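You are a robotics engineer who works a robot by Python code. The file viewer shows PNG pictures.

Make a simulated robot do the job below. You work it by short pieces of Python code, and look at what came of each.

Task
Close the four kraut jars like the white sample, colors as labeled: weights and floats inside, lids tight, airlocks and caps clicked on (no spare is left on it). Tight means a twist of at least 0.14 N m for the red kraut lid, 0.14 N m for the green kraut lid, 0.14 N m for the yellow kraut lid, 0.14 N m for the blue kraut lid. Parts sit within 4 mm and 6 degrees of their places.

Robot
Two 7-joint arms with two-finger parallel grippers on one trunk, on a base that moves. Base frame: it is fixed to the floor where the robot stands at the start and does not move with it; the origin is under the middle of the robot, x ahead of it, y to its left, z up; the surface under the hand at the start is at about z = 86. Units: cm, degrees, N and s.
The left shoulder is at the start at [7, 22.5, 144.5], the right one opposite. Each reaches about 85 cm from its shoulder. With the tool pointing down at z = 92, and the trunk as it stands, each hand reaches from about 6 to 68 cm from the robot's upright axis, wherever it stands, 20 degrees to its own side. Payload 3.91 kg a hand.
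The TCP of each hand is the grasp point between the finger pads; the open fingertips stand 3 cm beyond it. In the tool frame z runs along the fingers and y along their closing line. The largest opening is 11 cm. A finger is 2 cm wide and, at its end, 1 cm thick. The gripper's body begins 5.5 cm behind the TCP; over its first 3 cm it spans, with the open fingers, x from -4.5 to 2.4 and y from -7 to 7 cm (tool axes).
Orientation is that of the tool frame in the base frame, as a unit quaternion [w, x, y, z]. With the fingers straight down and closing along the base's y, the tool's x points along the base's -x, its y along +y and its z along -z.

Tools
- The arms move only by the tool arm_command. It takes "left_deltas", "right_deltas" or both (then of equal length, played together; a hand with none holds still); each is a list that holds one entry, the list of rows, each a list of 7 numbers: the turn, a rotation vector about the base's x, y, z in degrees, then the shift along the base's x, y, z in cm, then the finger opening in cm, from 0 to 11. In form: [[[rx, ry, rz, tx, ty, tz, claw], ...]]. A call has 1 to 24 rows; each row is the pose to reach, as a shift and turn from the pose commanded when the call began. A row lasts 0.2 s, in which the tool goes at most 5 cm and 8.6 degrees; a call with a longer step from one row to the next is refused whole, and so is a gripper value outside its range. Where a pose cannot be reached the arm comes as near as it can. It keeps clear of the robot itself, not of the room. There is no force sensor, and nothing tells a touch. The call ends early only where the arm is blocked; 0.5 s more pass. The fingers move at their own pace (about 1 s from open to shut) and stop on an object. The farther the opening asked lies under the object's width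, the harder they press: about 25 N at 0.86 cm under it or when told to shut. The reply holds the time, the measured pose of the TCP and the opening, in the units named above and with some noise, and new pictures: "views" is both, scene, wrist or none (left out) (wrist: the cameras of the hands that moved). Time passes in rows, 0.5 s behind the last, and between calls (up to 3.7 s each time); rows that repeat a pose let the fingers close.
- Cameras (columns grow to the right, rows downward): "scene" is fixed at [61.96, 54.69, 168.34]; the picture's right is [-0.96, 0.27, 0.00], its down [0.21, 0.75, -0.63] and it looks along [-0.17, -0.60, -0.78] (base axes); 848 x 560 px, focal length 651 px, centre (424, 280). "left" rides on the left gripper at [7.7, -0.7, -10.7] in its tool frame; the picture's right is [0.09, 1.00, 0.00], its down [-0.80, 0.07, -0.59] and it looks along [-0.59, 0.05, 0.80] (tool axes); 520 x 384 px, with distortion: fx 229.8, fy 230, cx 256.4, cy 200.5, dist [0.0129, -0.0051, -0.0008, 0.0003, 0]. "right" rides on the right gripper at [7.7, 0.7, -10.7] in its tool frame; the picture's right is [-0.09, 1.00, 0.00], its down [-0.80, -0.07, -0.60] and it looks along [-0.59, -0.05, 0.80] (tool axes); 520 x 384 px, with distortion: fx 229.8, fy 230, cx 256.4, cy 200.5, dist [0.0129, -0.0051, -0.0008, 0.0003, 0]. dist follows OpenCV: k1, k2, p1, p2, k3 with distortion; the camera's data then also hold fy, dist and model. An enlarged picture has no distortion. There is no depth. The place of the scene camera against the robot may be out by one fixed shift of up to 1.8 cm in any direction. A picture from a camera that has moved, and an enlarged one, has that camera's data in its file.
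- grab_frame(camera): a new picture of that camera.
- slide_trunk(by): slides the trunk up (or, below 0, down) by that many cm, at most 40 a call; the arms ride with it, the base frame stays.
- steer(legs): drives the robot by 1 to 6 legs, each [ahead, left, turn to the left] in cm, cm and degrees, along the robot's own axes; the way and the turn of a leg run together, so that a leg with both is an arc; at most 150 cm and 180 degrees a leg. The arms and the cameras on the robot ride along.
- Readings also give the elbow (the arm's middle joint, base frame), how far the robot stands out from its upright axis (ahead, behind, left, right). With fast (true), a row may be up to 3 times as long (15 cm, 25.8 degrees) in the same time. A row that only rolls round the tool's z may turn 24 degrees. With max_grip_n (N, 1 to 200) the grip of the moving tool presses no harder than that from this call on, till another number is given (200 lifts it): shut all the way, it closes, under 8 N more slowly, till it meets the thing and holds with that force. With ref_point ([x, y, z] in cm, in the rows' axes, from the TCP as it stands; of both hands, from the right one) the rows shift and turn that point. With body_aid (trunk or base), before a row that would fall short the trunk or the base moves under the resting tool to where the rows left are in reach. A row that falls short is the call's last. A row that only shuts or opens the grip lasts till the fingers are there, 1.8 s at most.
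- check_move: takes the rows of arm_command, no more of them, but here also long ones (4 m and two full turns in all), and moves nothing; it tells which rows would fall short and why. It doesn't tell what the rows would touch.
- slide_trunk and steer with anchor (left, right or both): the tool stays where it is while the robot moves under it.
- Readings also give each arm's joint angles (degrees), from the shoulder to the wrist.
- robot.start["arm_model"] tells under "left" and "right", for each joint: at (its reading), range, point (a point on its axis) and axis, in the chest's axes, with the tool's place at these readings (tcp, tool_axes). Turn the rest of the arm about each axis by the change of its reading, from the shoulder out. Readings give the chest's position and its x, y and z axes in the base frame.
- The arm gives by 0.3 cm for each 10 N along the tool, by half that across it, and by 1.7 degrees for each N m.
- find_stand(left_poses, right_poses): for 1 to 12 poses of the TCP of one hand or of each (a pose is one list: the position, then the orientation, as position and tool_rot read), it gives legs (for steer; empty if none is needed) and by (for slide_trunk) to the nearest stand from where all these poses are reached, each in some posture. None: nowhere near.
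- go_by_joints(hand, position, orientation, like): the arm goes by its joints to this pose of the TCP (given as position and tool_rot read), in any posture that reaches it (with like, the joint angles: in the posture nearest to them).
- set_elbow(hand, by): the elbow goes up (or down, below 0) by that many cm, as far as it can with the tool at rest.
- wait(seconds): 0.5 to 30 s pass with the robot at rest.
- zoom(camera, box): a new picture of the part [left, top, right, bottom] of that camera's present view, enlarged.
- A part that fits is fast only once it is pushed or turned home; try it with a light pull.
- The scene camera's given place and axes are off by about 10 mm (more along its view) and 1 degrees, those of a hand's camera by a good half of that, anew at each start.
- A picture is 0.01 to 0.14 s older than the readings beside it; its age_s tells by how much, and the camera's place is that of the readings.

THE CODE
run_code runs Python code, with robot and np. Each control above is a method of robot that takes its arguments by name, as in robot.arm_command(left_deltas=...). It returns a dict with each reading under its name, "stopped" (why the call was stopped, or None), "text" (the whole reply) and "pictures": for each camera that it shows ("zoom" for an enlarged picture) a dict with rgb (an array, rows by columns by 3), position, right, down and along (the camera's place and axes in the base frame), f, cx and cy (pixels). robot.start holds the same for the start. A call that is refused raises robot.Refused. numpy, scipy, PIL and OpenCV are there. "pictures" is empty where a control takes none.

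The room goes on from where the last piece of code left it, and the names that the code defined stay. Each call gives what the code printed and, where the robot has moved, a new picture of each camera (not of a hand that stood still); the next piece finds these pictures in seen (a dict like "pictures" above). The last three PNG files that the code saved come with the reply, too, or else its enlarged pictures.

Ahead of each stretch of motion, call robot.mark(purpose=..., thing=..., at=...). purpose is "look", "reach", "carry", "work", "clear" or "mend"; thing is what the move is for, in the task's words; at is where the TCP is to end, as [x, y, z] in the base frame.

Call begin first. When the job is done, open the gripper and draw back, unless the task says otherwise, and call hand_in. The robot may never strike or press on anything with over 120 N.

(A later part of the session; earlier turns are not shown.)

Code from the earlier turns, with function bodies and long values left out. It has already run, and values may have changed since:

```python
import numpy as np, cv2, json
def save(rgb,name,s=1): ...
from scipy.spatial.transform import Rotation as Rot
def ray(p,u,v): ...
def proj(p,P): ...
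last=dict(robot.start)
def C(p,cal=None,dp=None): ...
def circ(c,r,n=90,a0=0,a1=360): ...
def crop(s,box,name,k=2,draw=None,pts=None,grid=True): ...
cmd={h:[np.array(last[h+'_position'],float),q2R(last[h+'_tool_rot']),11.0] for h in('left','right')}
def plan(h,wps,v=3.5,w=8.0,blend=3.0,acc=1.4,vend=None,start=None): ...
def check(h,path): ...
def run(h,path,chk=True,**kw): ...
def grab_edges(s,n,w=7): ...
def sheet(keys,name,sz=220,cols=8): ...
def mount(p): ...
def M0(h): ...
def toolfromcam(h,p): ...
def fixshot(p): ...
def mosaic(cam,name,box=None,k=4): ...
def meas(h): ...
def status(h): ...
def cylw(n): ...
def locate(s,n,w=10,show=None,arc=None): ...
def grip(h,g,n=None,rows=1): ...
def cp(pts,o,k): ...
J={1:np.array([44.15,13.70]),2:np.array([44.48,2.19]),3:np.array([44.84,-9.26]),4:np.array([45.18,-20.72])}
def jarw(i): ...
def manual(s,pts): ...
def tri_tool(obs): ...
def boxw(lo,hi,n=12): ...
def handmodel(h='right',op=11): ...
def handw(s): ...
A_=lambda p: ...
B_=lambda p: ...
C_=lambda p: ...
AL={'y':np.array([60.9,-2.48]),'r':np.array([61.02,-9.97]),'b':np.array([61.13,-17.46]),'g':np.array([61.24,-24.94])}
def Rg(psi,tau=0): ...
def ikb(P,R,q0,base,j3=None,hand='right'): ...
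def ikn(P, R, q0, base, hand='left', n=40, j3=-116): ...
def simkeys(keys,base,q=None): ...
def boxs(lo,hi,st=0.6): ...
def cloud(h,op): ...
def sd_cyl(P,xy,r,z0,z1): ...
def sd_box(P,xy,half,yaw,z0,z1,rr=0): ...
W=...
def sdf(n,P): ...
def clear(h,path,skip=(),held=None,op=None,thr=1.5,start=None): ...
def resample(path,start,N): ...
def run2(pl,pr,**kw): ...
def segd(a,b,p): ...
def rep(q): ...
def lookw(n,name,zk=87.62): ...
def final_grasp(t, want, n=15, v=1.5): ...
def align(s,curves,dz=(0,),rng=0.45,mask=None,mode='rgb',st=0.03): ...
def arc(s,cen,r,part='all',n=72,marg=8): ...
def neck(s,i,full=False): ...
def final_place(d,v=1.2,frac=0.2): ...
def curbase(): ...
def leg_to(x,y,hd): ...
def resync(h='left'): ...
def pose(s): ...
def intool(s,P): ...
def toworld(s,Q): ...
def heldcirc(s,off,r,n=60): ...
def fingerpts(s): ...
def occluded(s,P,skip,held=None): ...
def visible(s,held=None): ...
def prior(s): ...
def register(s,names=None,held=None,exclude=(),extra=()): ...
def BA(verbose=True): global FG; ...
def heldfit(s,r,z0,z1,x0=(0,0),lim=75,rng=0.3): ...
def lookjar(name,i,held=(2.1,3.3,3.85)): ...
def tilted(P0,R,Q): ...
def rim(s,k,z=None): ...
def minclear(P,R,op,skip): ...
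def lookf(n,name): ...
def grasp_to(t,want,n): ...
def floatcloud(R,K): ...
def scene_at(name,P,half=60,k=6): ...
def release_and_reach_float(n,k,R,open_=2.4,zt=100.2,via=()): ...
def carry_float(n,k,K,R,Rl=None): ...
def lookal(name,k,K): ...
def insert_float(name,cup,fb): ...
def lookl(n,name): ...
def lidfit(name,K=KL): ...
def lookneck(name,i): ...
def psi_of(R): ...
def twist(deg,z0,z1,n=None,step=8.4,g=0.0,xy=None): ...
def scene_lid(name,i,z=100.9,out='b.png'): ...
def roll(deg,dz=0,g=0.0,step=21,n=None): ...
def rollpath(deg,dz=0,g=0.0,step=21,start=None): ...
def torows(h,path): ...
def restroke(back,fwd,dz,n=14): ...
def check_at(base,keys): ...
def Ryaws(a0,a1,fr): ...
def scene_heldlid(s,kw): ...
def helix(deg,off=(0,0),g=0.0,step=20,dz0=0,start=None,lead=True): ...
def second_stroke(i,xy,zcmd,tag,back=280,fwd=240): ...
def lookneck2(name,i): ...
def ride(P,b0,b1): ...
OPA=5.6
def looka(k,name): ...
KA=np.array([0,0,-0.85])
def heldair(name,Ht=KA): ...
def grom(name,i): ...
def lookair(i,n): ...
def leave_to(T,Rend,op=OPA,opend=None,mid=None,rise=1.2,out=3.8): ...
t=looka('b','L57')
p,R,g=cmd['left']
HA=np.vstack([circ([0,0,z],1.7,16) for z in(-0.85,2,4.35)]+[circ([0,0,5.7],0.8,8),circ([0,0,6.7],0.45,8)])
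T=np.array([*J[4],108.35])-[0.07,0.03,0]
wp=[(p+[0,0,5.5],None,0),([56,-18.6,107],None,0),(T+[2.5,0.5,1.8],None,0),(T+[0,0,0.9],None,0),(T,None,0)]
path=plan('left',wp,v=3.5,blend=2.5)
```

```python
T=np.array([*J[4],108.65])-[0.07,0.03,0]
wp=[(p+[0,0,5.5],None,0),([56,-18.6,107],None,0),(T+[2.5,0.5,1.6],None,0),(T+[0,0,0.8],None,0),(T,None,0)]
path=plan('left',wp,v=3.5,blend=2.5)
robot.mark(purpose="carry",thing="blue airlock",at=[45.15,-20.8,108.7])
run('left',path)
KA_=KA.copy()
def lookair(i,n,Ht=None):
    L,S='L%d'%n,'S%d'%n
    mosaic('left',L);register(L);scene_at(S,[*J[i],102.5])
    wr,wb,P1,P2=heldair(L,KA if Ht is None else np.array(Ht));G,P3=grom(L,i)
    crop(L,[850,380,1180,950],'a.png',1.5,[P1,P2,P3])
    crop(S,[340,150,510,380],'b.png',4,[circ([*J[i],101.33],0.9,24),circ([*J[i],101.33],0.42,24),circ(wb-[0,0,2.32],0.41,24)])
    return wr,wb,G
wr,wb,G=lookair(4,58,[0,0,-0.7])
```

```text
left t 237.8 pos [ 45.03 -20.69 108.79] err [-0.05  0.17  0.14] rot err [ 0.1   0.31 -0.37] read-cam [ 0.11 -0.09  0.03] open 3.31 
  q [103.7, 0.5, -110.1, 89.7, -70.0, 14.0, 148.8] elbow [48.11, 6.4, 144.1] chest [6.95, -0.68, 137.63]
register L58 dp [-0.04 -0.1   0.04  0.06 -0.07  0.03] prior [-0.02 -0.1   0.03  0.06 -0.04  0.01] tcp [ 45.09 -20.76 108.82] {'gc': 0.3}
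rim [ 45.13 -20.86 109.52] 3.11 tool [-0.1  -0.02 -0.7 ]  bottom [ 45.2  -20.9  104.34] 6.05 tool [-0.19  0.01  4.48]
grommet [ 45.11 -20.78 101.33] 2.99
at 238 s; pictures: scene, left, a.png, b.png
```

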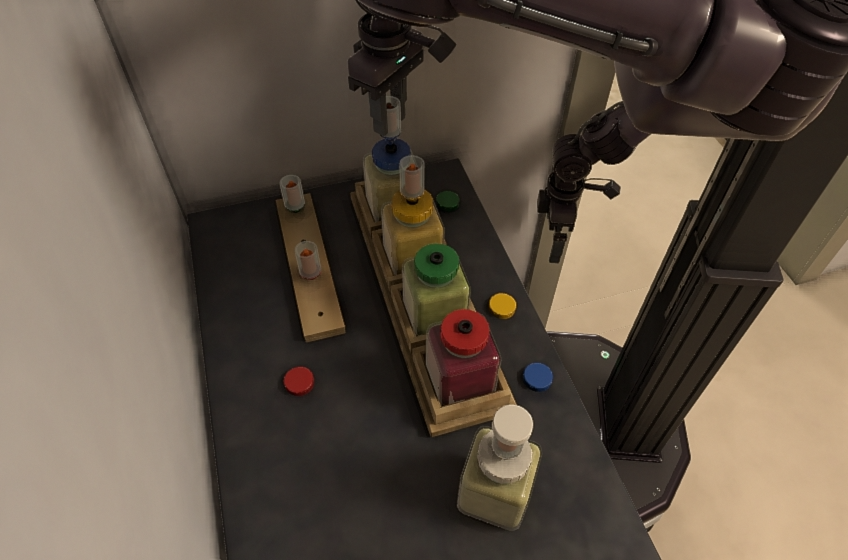

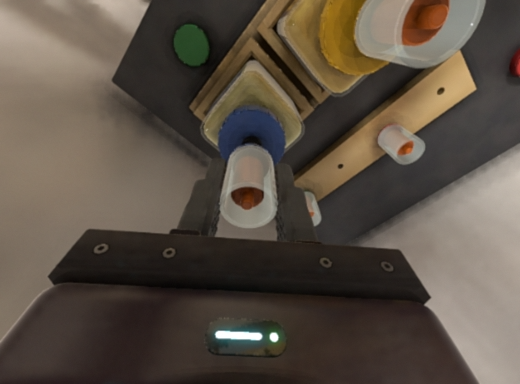

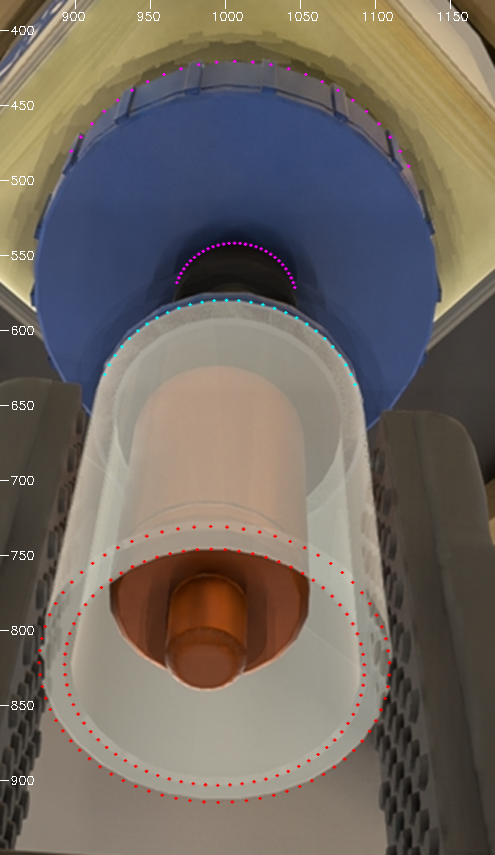

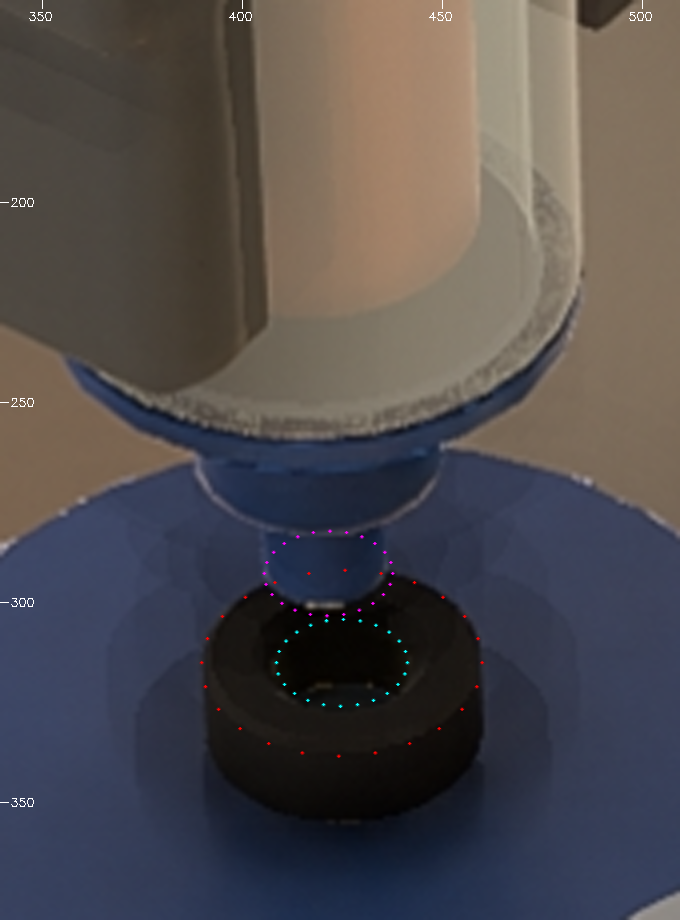

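```python
def press(dxy,gap,thing,at,over=0.65):
    p0,R,g=cmd['left'];p0=p0.copy();tot=gap+0.9+over
    robot.mark(purpose="work",thing=thing,at=at)
    zs=np.r_[gap*0.4,np.linspace(gap-0.05,tot-0.15,5),tot]
    run('left',[(p0+[dxy[0],dxy[1],-z],R,0) for z in zs])
press([-0.06,0.10],0.72,"blue airlock",[45.15,-20.8,107.2])
scene_at('S59',[*J[4],102.5])
D=[circ([*J[4],101.33],0.9,24),circ([*J[4],102.76],1.68,24)]
crop('S59',[280,180,570,500],'b.png',3,D)
```

```text
left t 239.3 pos [ 45.15 -20.72 107.18] err [0.13 0.04 0.8 ] rot err [ 0.04  0.1  -0.24] read-cam [-0.09  0.03  0.  ] open 3.31 
  q [101.9, -0.2, -111.9, 88.6, -68.4, 12.6, 148.6] elbow [47.97, 5.87, 143.04] chest [6.92, -0.71, 137.89]
at 239 s; pictures: scene, left, b.png
```

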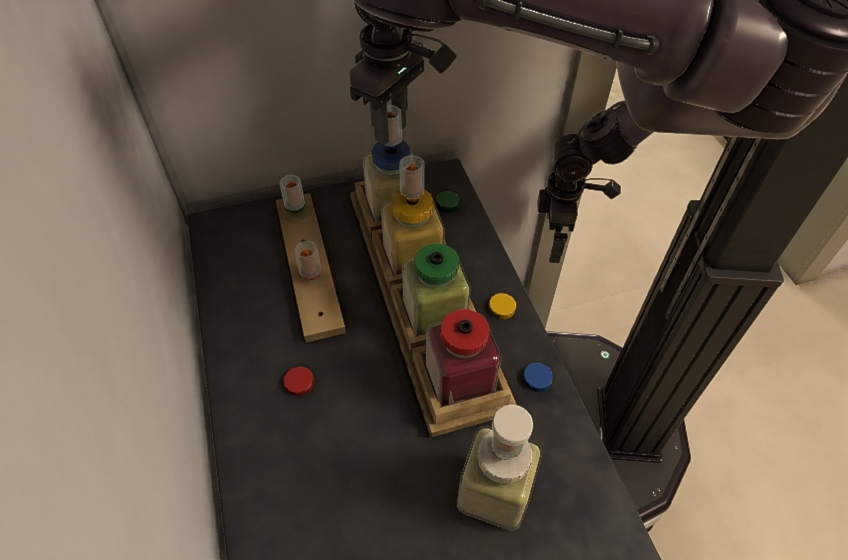

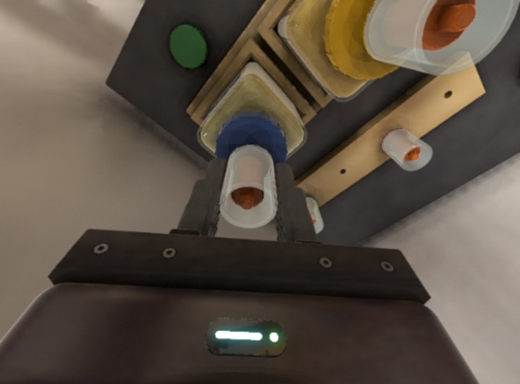

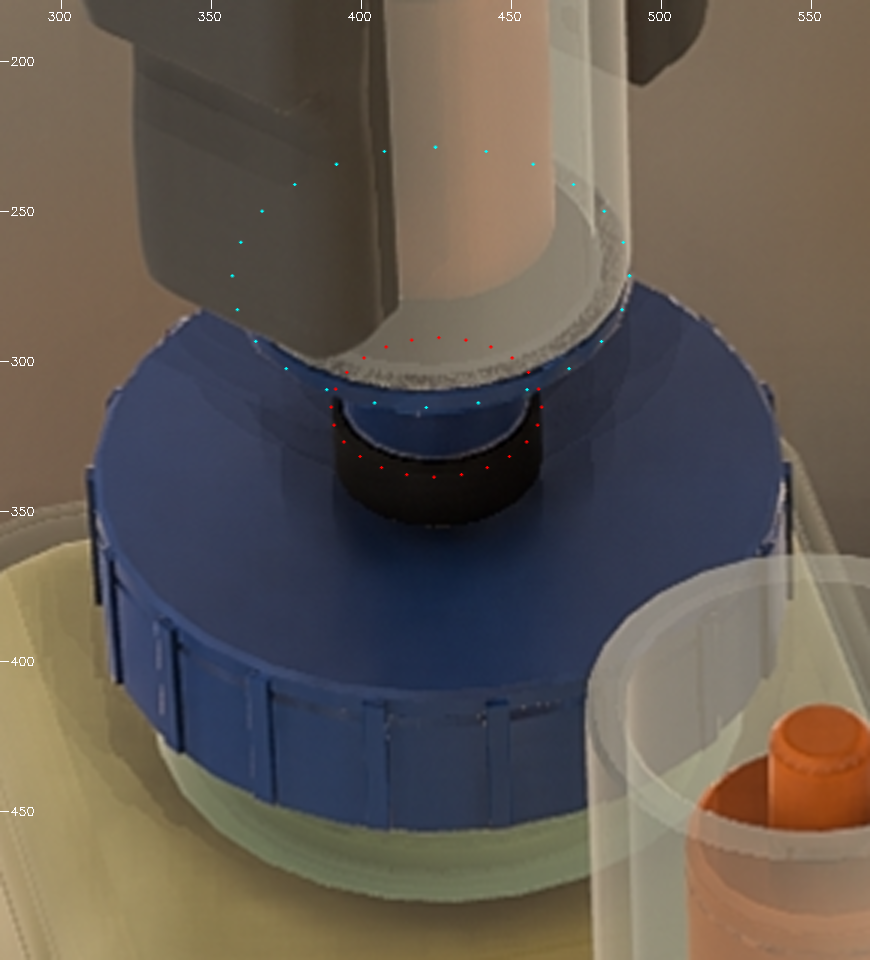

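```python
def pull(i,n,up=1.0,z=102.5,box=[280,180,570,500]):
    p,R,g=cmd['left']
    run('left',[(p+[0,0,u],R,0) for u in(0.4*up,0.8*up,up)])
    scene_at('S%d'%n,[*J[i],z])
    save(np.hstack([crop('S%d'%(n-1),box,None,2.6,D),crop('S%d'%n,box,None,2.6,D)]),'b.png')
robot.mark(purpose="work",thing="blue airlock",at=[45.15,-20.8,107.4])
pull(4,60)
W['air4']=('c',J[4],1.7,101.3,108.0)
for psi in(-50,-60,-70,-80):
  for tau in(0,4,8):
    R=Rg(psi,tau);T=np.array([*AL['g'],93.25])
    print(psi,tau,minclear(T,R,OPA,('ag','board')),check('left',[(T+[0,0,6],R,3),(T,R,3)])[:90])
```

```text
left t 240.1 pos [ 45.13 -20.66 107.13] err [ 0.11  0.1  -0.25] rot err [ 0.28  0.32 -0.37] read-cam [-0.05 -0.03  0.06] open 3.31 
  q [102.0, 0.0, -111.6, 89.1, -68.6, 12.6, 148.7] elbow [48.65, 6.19, 143.0] chest [7.13, -0.82, 137.87]
-50 0 (2.06, 'wall', 'wrist') left hand would fall short: row 2 (row 2: the arm would meet the robot's body; short by 6.
-50 4 (3.17, 'wall', 'rail') every row is in reach
-50 8 (3.47, 'wall', 'rail') every row is in reach
-60 0 (2.11, 'wall', 'wrist') left hand would fall short: row 2 (row 2: the arm would meet the robot's body; short by 5.
-60 4 (3.49, 'wall', 'box') every row is in reach
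-60 8 (3.94, 'wall', 'box') every row is in reach
-70 0 (2.06, 'wall', 'wrist') left hand would fall short: row 1, 2 (row 1: the arm would meet the robot's body; short by
-70 4 (3.53, 'wall', 'wrist') every row is in reach
-70 8 (4.04, 'wall', 'box') every row is in reach
-80 0 (2.12, 'wall', 'wrist') left hand would fall short: row 2 (row 2: the arm would meet the robot's body; short by 6.
-80 4 (3.64, 'wall', 'wrist') every row is in reach
-80 8 (4.14, 'table', 'tip') every row is in reach
at 240 s; pictures: scene, b.png
```

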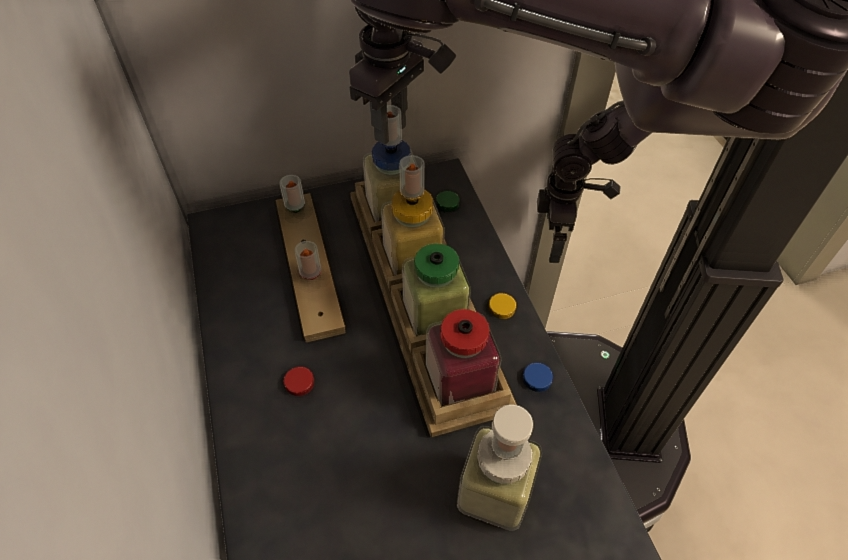

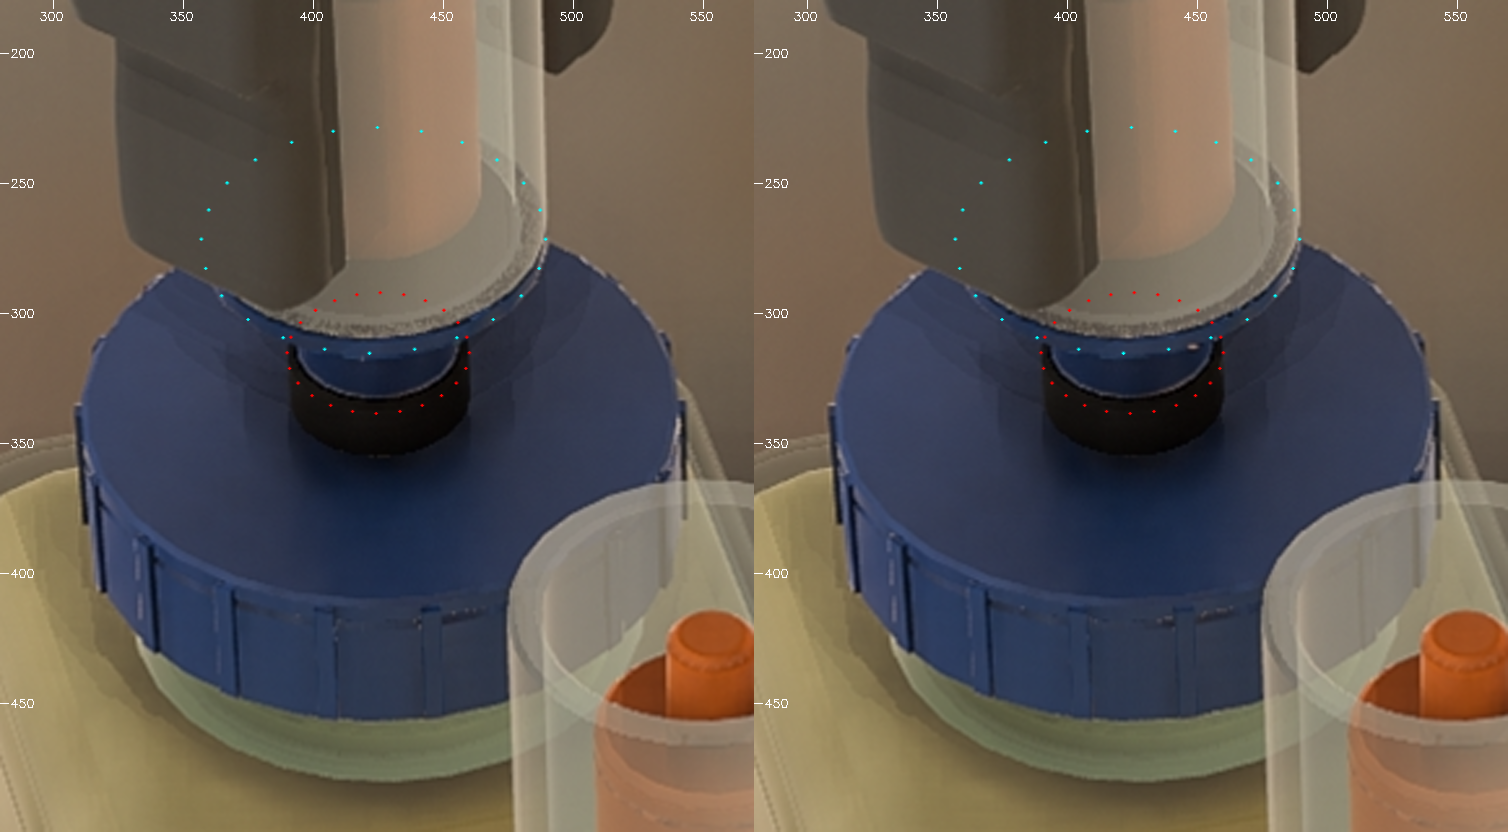

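```python
Rgn=Rg(-50,7);K=np.array([0,0,1.1])
Tg=np.r_[AL['g'],92.15]-Rgn.apply(K);print(Tg)
T=Tg+[0,0,5.1]-[0.08,0.03,0.1]
path=leave_to(T,Rgn,out=3.4,mid=[([54,-24.6,105.5],Rgn,OPA)])
clear('left',path,thr=3.5);print(check('left',path),len(path))
for psi in(-50,-35):
    R2=Rg(psi,7);Tj=np.r_[J[2],106.0]-R2.apply(K)
    print(check('left',[(T,Rgn,3),(Tg,Rgn,3),(Tg+[0,0,6],Rgn,3),(np.array([54,-8,108]),R2,3),(Tj+[0,0,3],R2,3),(Tj-[0,0,0.8],R2,3)]),minclear(Tj,R2,OPA,('neck2','grom2')))
```

```text
[ 61.13 -24.96  93.24]
clearance 9 rows {'air4': (1.05, 'fing', 1), 'ag': (1.44, 'tip', 8), 'wall': (3.47, 'rail', 8)}
every row is in reach 9
every row is in reach (5.59, 'jar2', 'tip')
every row is in reach (5.59, 'jar2', 'tip')
at 240 s; pictures: scene
```

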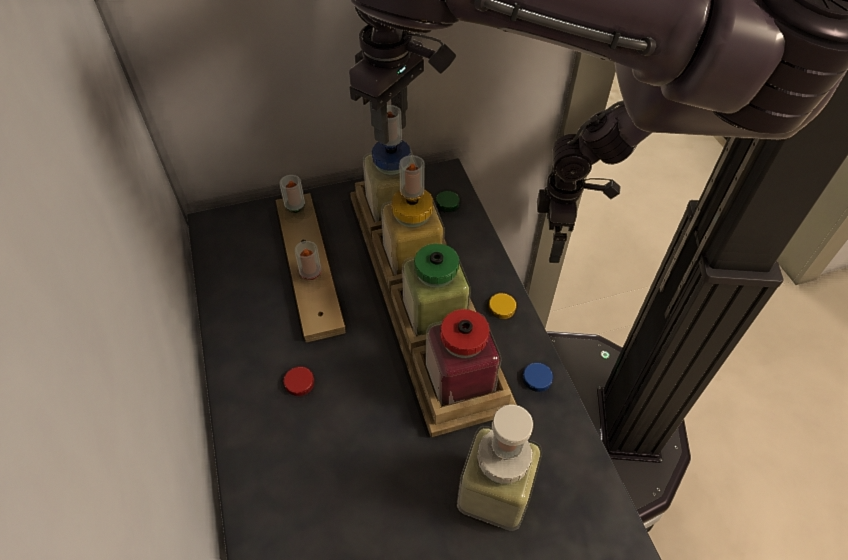

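```python
robot.mark(purpose="clear",thing="blue airlock",at=[47.3,-23.4,108.6])
run('left',path[:1])
robot.mark(purpose="reach",thing="green airlock",at=[61.1,-25.0,93.25])
run('left',path[1:])
t=looka('g','L61')
```

```text
left t 241.7 pos [ 45.19 -20.81 107.5 ] err [ 0.17 -0.05  0.12] rot err [ 0.18  0.33 -0.35] read-cam [ 0.03  0.08 -0.09] open 5.58 
  q [102.2, 0.1, -111.5, 89.0, -68.7, 12.8, 148.6] elbow [48.5, 6.27, 143.4] chest [7.09, -0.82, 137.91]
left t 243.8 pos [ 61.06 -24.88  98.32] err [0.01 0.11 0.08] rot err [ 0.3   0.28 -0.4 ] read-cam [ 0.09 -0.02  0.06] open 5.58 
  q [88.0, -11.3, -125.9, 43.9, -56.1, 19.8, 123.4] elbow [46.12, 1.26, 135.62] chest [7.03, -0.66, 137.71]
register L61 dp [-0.02  0.   -0.06  0.04 -0.01  0.03] prior [-0.02  0.   -0.06  0.04 -0.01  0.03] tcp [ 61.11 -24.89  98.35] {}
rim [ 61.26 -25.09  94.08] moved [ 0.04 -0.03  0.  ] 3.84 in tool [ 0.24 -0.01  4.27]
at 244 s; pictures: scene, left, a.png
```

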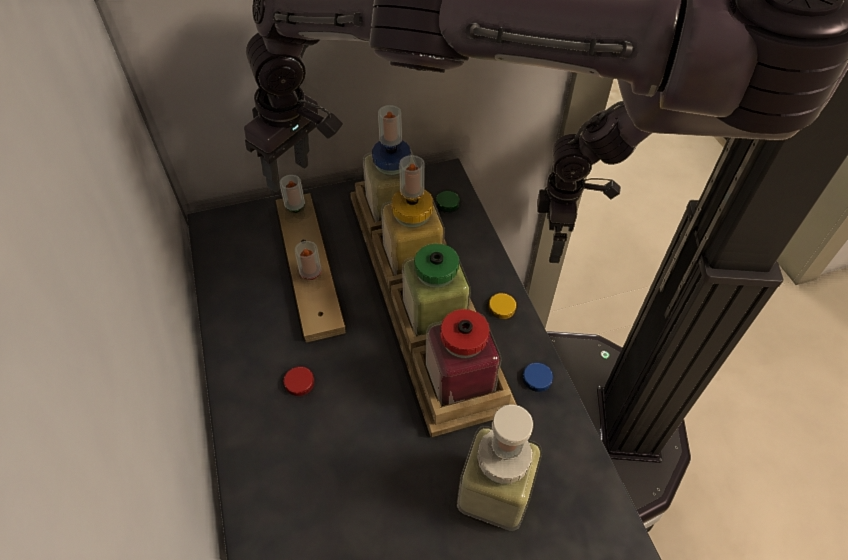

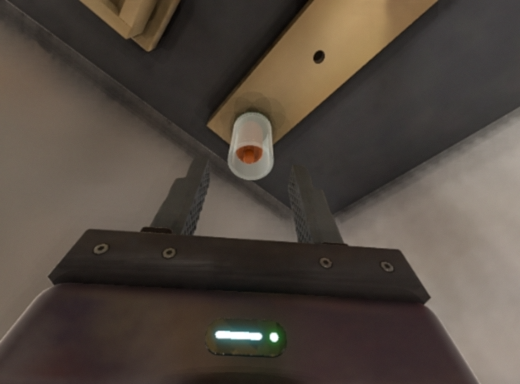

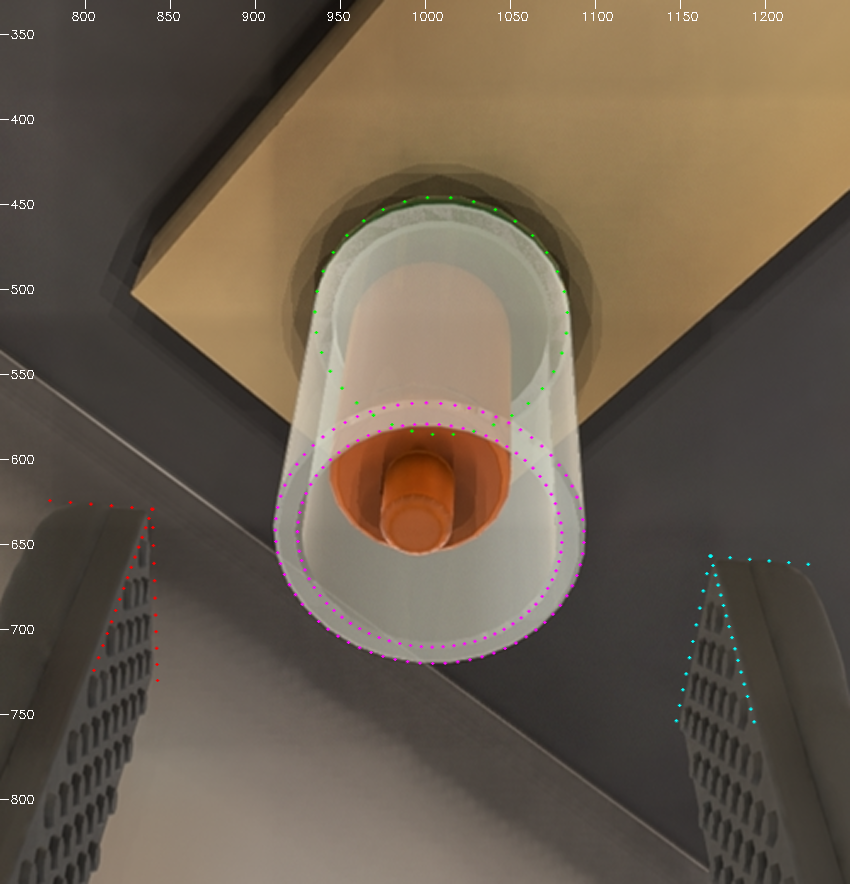

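```python
KG=K+1.93*Rgn.inv().apply([0,0,1]);print(KG)
grasp_to(t,KG,24);assert 3.1<last['left_opening']<3.5
mosaic('left','L62');register('L62');wr,wb,P1,P2=heldair('L62',KG)
crop('L62',[850,380,1180,950],'a.png',1.5,[P1,P2])
W.pop('ag')
p,R,g=cmd['left']
Q=Rot.from_euler('y',7,degrees=True)
HG=np.array([Rgn.inv().apply(v) for v in (HA*[1,1,-1]+[0,0,-0.85])])+KG
print(HG[-8:].mean(0))
R2=Rg(-35,7);T=np.r_[J[2],109.45]-R2.apply(KG)-[0.07,0.05,0.12]
wp=[(p+[0,0,5.5],None,0),([57,-15,106],None,0),([52,-1.5,110],R2,0),(T+[1.5,0,1.2],R2,0),(T+[0,0,0.7],R2,0),(T,R2,0)]
path=plan('left',wp,v=3.8,blend=3)
clear('left',path,held=HG,op=3.3,thr=4,skip=('board',));print(check('left',path),len(path));print(np.array([r[0] for r in path]))
```

```text
[-0.24  0.   -0.82]
left t 246.2 pos [ 61.27 -24.94  93.25] err [0.13 0.17 0.12] rot err [-0.08  0.06 -0.41] read-cam [-0.08 -0.07  0.09] open 3.29 
  q [80.1, -15.0, -127.9, 33.2, -54.0, 19.5, 119.5] elbow [44.28, -0.29, 130.76] chest [6.92, -0.81, 137.31]
register L62 dp [ 0.04 -0.02 -0.   -0.04 -0.03  0.04] prior [ 0.04 -0.02 -0.   -0.04 -0.03  0.04] tcp [ 61.23 -24.98  93.3 ] {}
rim [ 61.27 -25.03  94.13] 3.63 tool [-0.17 -0.01 -0.82]  bottom [ 61.35 -25.13  88.95] 6.38 tool [0.34 0.   4.33]
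[0.68 0.   6.68]
clearance 14 rows {'grom2': (0.43, 'held', 13), 'neck2': (0.98, 'held', 13), 'table': (1.06, 'held', 0), 'wall': (3.35, 'rail', 0), 'jar2': (3.38, 'held', 13)}
every row is in reach 14
[[ 61.14 -25.11  94.41]
 [ 61.11 -25.04  96.88]
 [ 60.55 -23.68  99.59]
 [ 59.46 -21.   101.63]
 [ 58.34 -18.26 103.62]
 [ 57.2  -15.46 105.49]
 [ 56.03 -12.39 106.77]
 [ 54.84  -9.16 107.73]
 [ 53.64  -5.93 108.69]
 [ 52.33  -2.8  109.57]
 [ 50.06  -0.36 109.89]
 [ 47.1    1.46 109.76]
 [ 44.86   2.24 109.37]
 [ 44.31   2.24 108.49]]
at 246 s; pictures: scene, left, a.png
```

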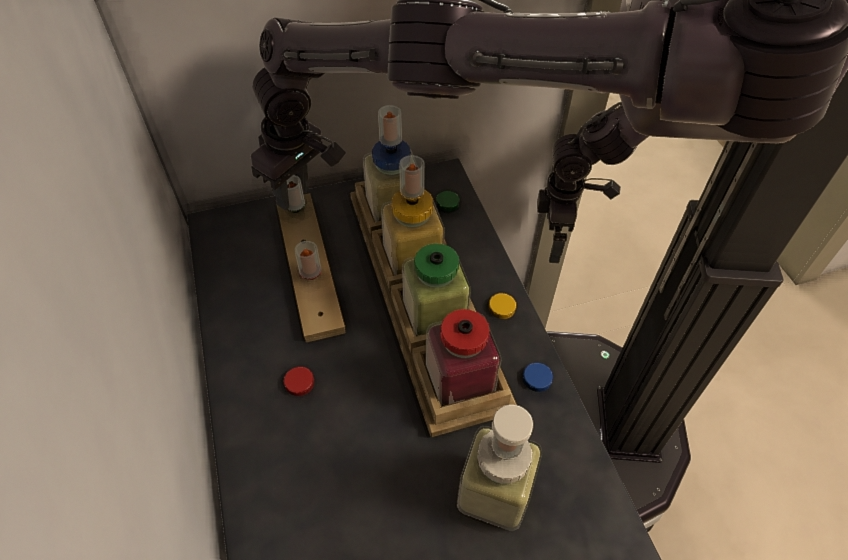

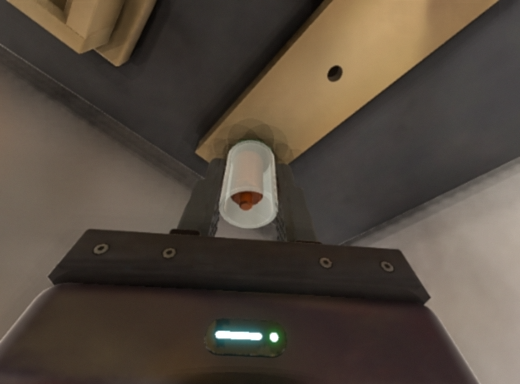

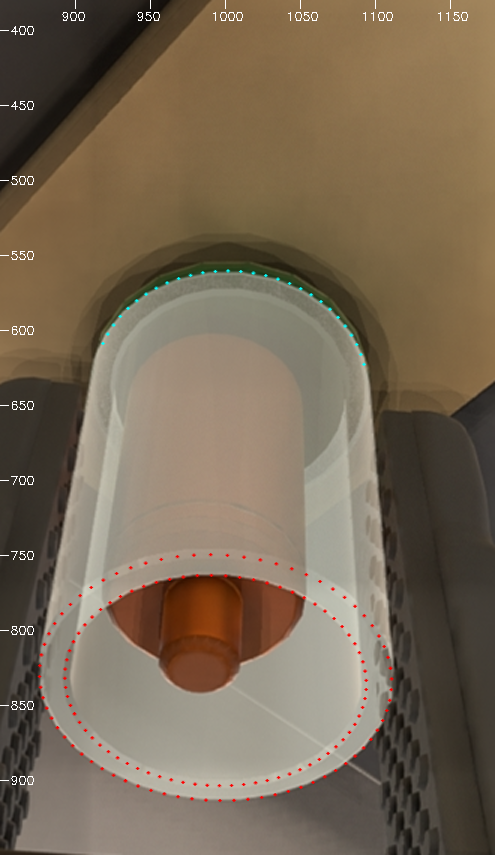

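```python
robot.mark(purpose="carry",thing="green airlock",at=[44.4,2.3,108.6])
run('left',path)
def heldair(name,Ht=KA):
    w=toworld(name,Ht);wb=w-[0,0,4.78]
    d,v,P=align(name,[arc(name,w,1.68),arc(name,w,1.44)],rng=0.3)
    d2,v2,P2=align(name,[arc(name,wb+d,1.68,'near')],rng=0.06)
    b=wb+d+d2-[0,0,0.4]
    print('rim',w+d,v,'tool',intool(name,w+d),' bottom',b,v2,'tool',intool(name,b));return w+d,b,P,P2
wr,wb,G=lookair(2,63,KG)
```

```text
left t 249.5 pos [ 44.43   2.39 108.62] err [0.12 0.15 0.13] rot err [-0.15  0.53 -0.33] read-cam [-0.01 -0.01  0.09] open 3.29 
  q [104.9, 49.3, -112.6, 135.5, -72.4, -7.2, 158.5] elbow [47.94, 31.03, 141.8] chest [7.12, -0.69, 137.71]
register L63 dp [-0.06  0.02 -0.05 -0.06  0.02  0.16] prior [-0.01 -0.05 -0.02 -0.   -0.    0.05] tcp [ 44.36   2.4  108.78] {'rc': 0.4, 'gc': 0.8}
rim [ 44.42   2.36 109.62] 3.37 tool [-0.17 -0.01 -0.82]  bottom [ 44.31   2.39 104.44] 5.37 tool [ 0.54 -0.    4.31]
grommet [ 44.46   2.18 101.33] 3.75
at 250 s; pictures: scene, left, a.png, b.png
```

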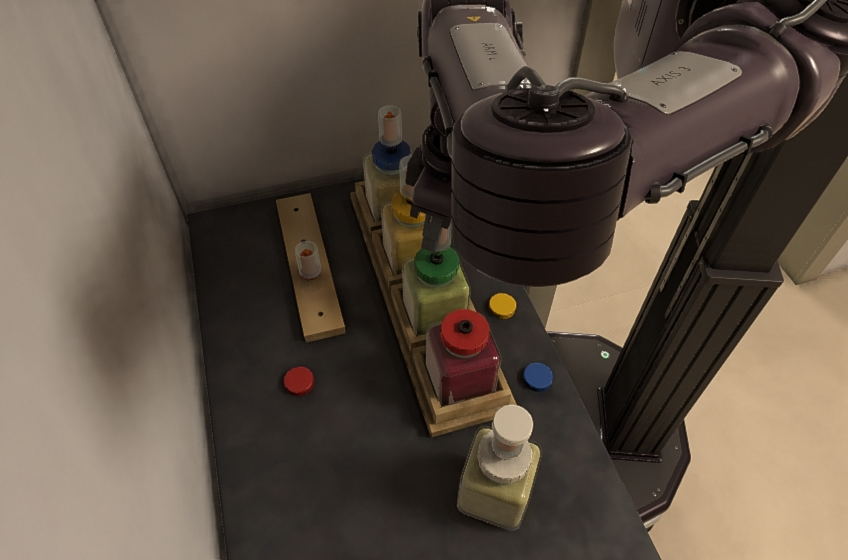

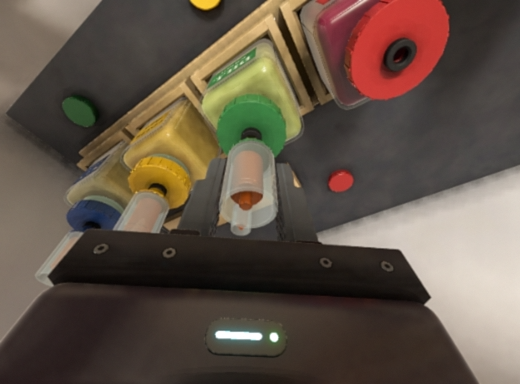

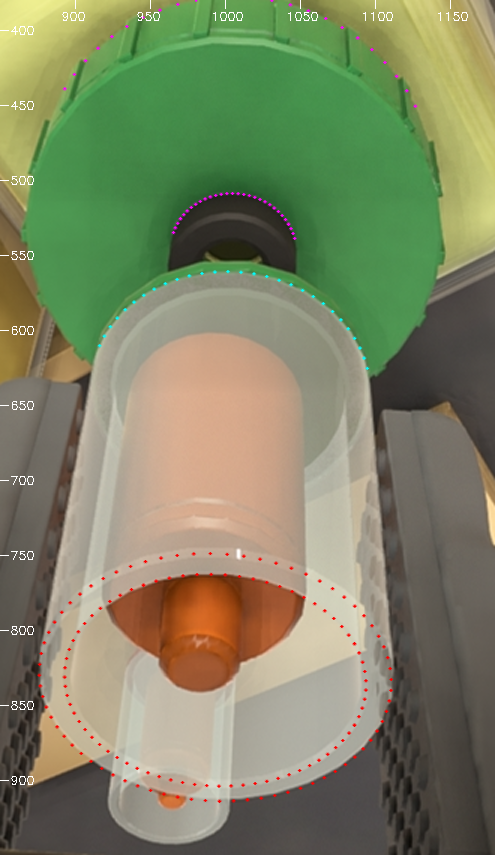

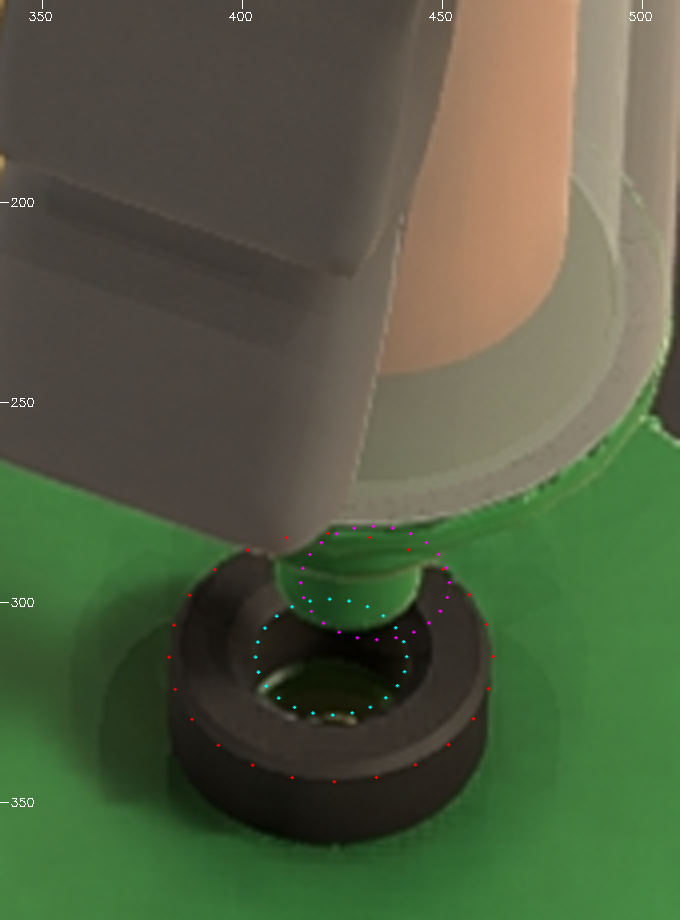

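```python
def fix2(S,i,uv,uvg,offy,zg=101.33):
    c=C(S);G0=np.r_[J[i],zg];q0=proj(c,G0)[0];uv=np.array(uv)+(q0-np.array(uvg))
    ty=cmd['left'][1].apply([0,1,0]);ty[2]=0;o,dr=ray(c,*uv);s=(offy-(o-G0)@ty)/(dr@ty);e=o+s*dr-G0;print('held part - seat',e,'q0',q0);return e
ty=cmd['left'][1].apply([0,1,0]);print((wr-G)@ty,(wb-G)@ty)
e=fix2('S63',2,(426.5,293),(421.7,314),0.10)
```

```text
0.12325432508399417 0.08853546071970855
held part - seat [-0.04  0.15  0.88] q0 [422.29 313.72]
at 250 s; pictures: none, as the robot has not moved
```

```python
press([0.04,-0.15],0.83,"green airlock",[44.4,2.3,107.0])
scene_at('S64',[*J[2],102.5])
D=[circ([*J[2],101.33],0.9,24),circ([*J[2],102.76],1.68,24)]
crop('S64',[280,180,570,500],'b.png',3,D)
```

```text
left t 251.1 pos [ 44.4    2.27 107.04] err [0.05 0.18 0.93] rot err [ 0.09  0.39 -0.32] read-cam [-0.01 -0.06  0.07] open 3.29 
  q [102.1, 48.1, -113.8, 133.7, -71.1, -10.3, 157.6] elbow [48.2, 30.31, 140.93] chest [6.86, -0.56, 137.79]
at 251 s; pictures: scene, left, b.png
```

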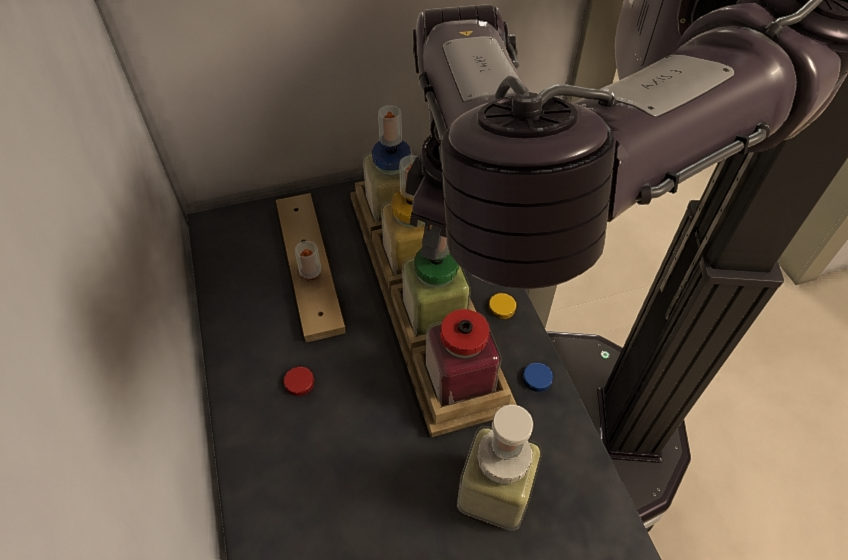

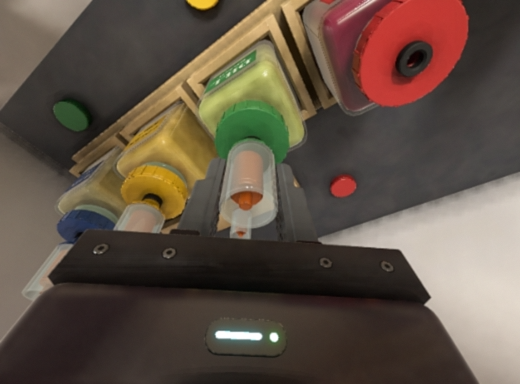

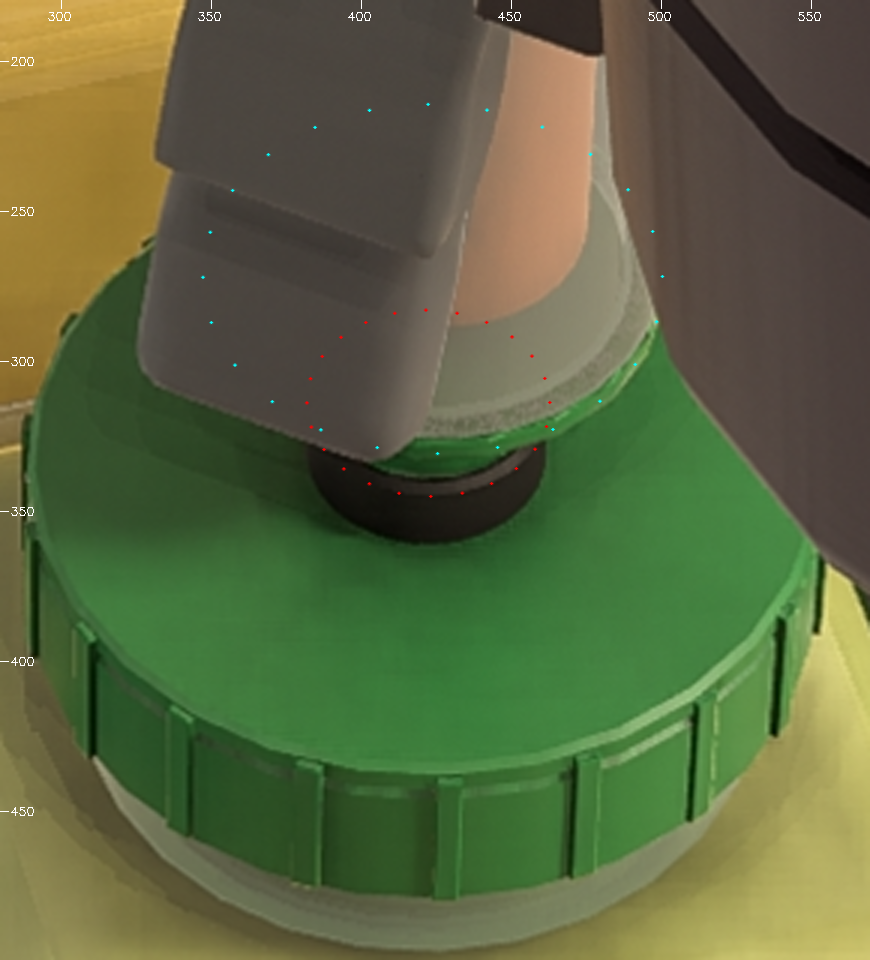

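```python
robot.mark(purpose="work",thing="green airlock",at=[44.4,2.3,107.3])
pull(2,65,up=1.1)
W['air2']=('c',J[2],1.7,101.3,108.0)
T=np.array([*AL['r'],98.3])-[0.1,0.08,0.05]
path=leave_to(T,Rg(-35))
clear('left',path,thr=3);print(check('left',path),len(path))
print(check('left',path+[(T-[0,0,5.2],Rg(-35),3),(T+[0,0,4],Rg(-35),3),(np.r_[J[1],110],Rg(-35),3),(np.r_[J[1],106],Rg(-35),3)]))
```

```text
left t 251.9 pos [ 44.57   2.24 107.07] err [ 0.22  0.16 -0.15] rot err [-0.07  0.51 -0.3 ] read-cam [-0.15 -0.    0.06] open 3.29 
  q [102.2, 48.5, -113.5, 134.1, -71.3, -10.2, 157.7] elbow [48.05, 31.04, 141.14] chest [7.05, -0.66, 137.7]
clearance 10 rows {'air2': (0.92, 'tip', 0), 'ar': (1.44, 'tip', 9), 'air3': (2.89, 'fing', 4), 'neck3': (2.92, 'tip', 4)}
every row is in reach 10
every row is in reach
at 252 s; pictures: scene, b.png
```

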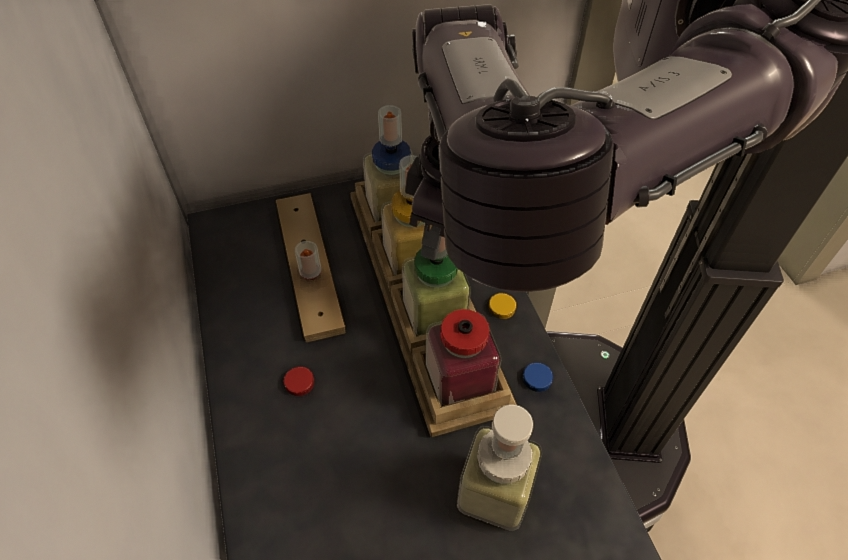

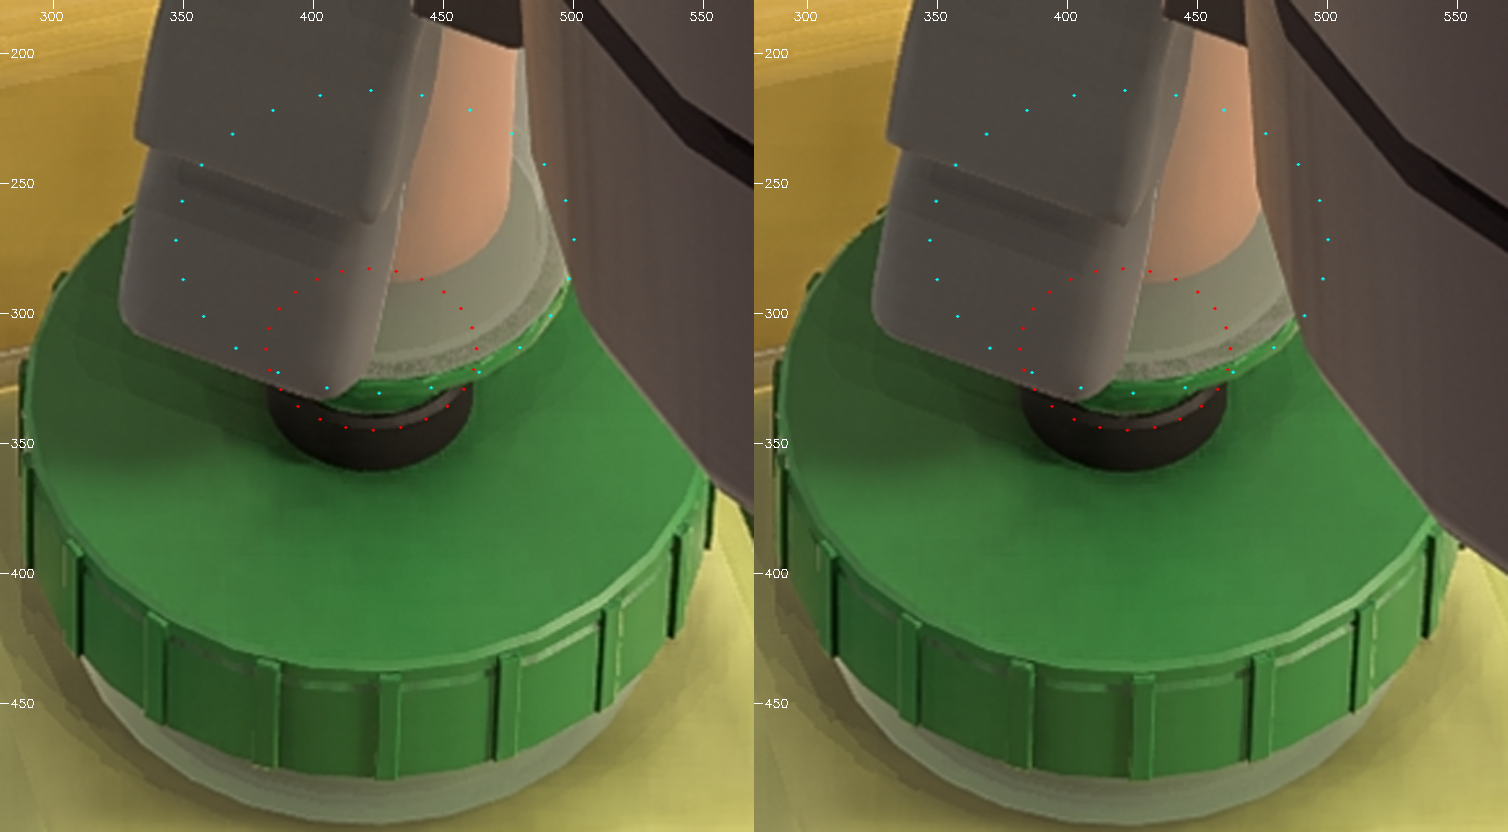

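```python
path=leave_to(T,Rg(-45))
clear('left',path,thr=3)
robot.mark(purpose="clear",thing="green airlock",at=[47.5,0.1,108.4])
run('left',path[:1])
robot.mark(purpose="reach",thing="red airlock",at=[61.0,-10.05,93.2])
run('left',path[1:])
t=looka('r','L66')
```

```text
clearance 10 rows {'air2': (0.92, 'tip', 0), 'ar': (1.44, 'tip', 9), 'neck3': (2.89, 'tip', 4), 'air3': (2.93, 'fing', 3)}
left t 252.9 pos [ 44.46   2.18 107.16] err [ 0.11  0.1  -0.05] rot err [-0.02  0.49 -0.28] read-cam [0.   0.03 0.15] open 5.58 
  q [102.4, 48.4, -113.3, 134.1, -71.5, -9.7, 157.9] elbow [47.72, 31.06, 141.46] chest [7.02, -0.64, 137.74]
left t 255.3 pos [ 61.01 -10.04  98.22] err [ 0.09  0.08 -0.03] rot err [-0.21  0.24 -0.33] read-cam [-0.02  0.06  0.22] open 5.58 
  q [90.0, 15.7, -117.8, 71.9, -63.2, 8.5, 122.9] elbow [51.06, 14.11, 136.84] chest [6.95, -0.73, 138.15]
register L66 dp [ 0.06 -0.02  0.04 -0.05  0.05  0.17] prior [ 0.02 -0.02  0.02 -0.01  0.03  0.11] tcp [ 60.97 -10.    98.39] {'rc': 0.3}
rim [ 61.01 -10.17  94.08] moved [-0.02 -0.12  0.  ] 3.13 in tool [-0.16 -0.07  4.31]
at 255 s; pictures: scene, left, a.png
```

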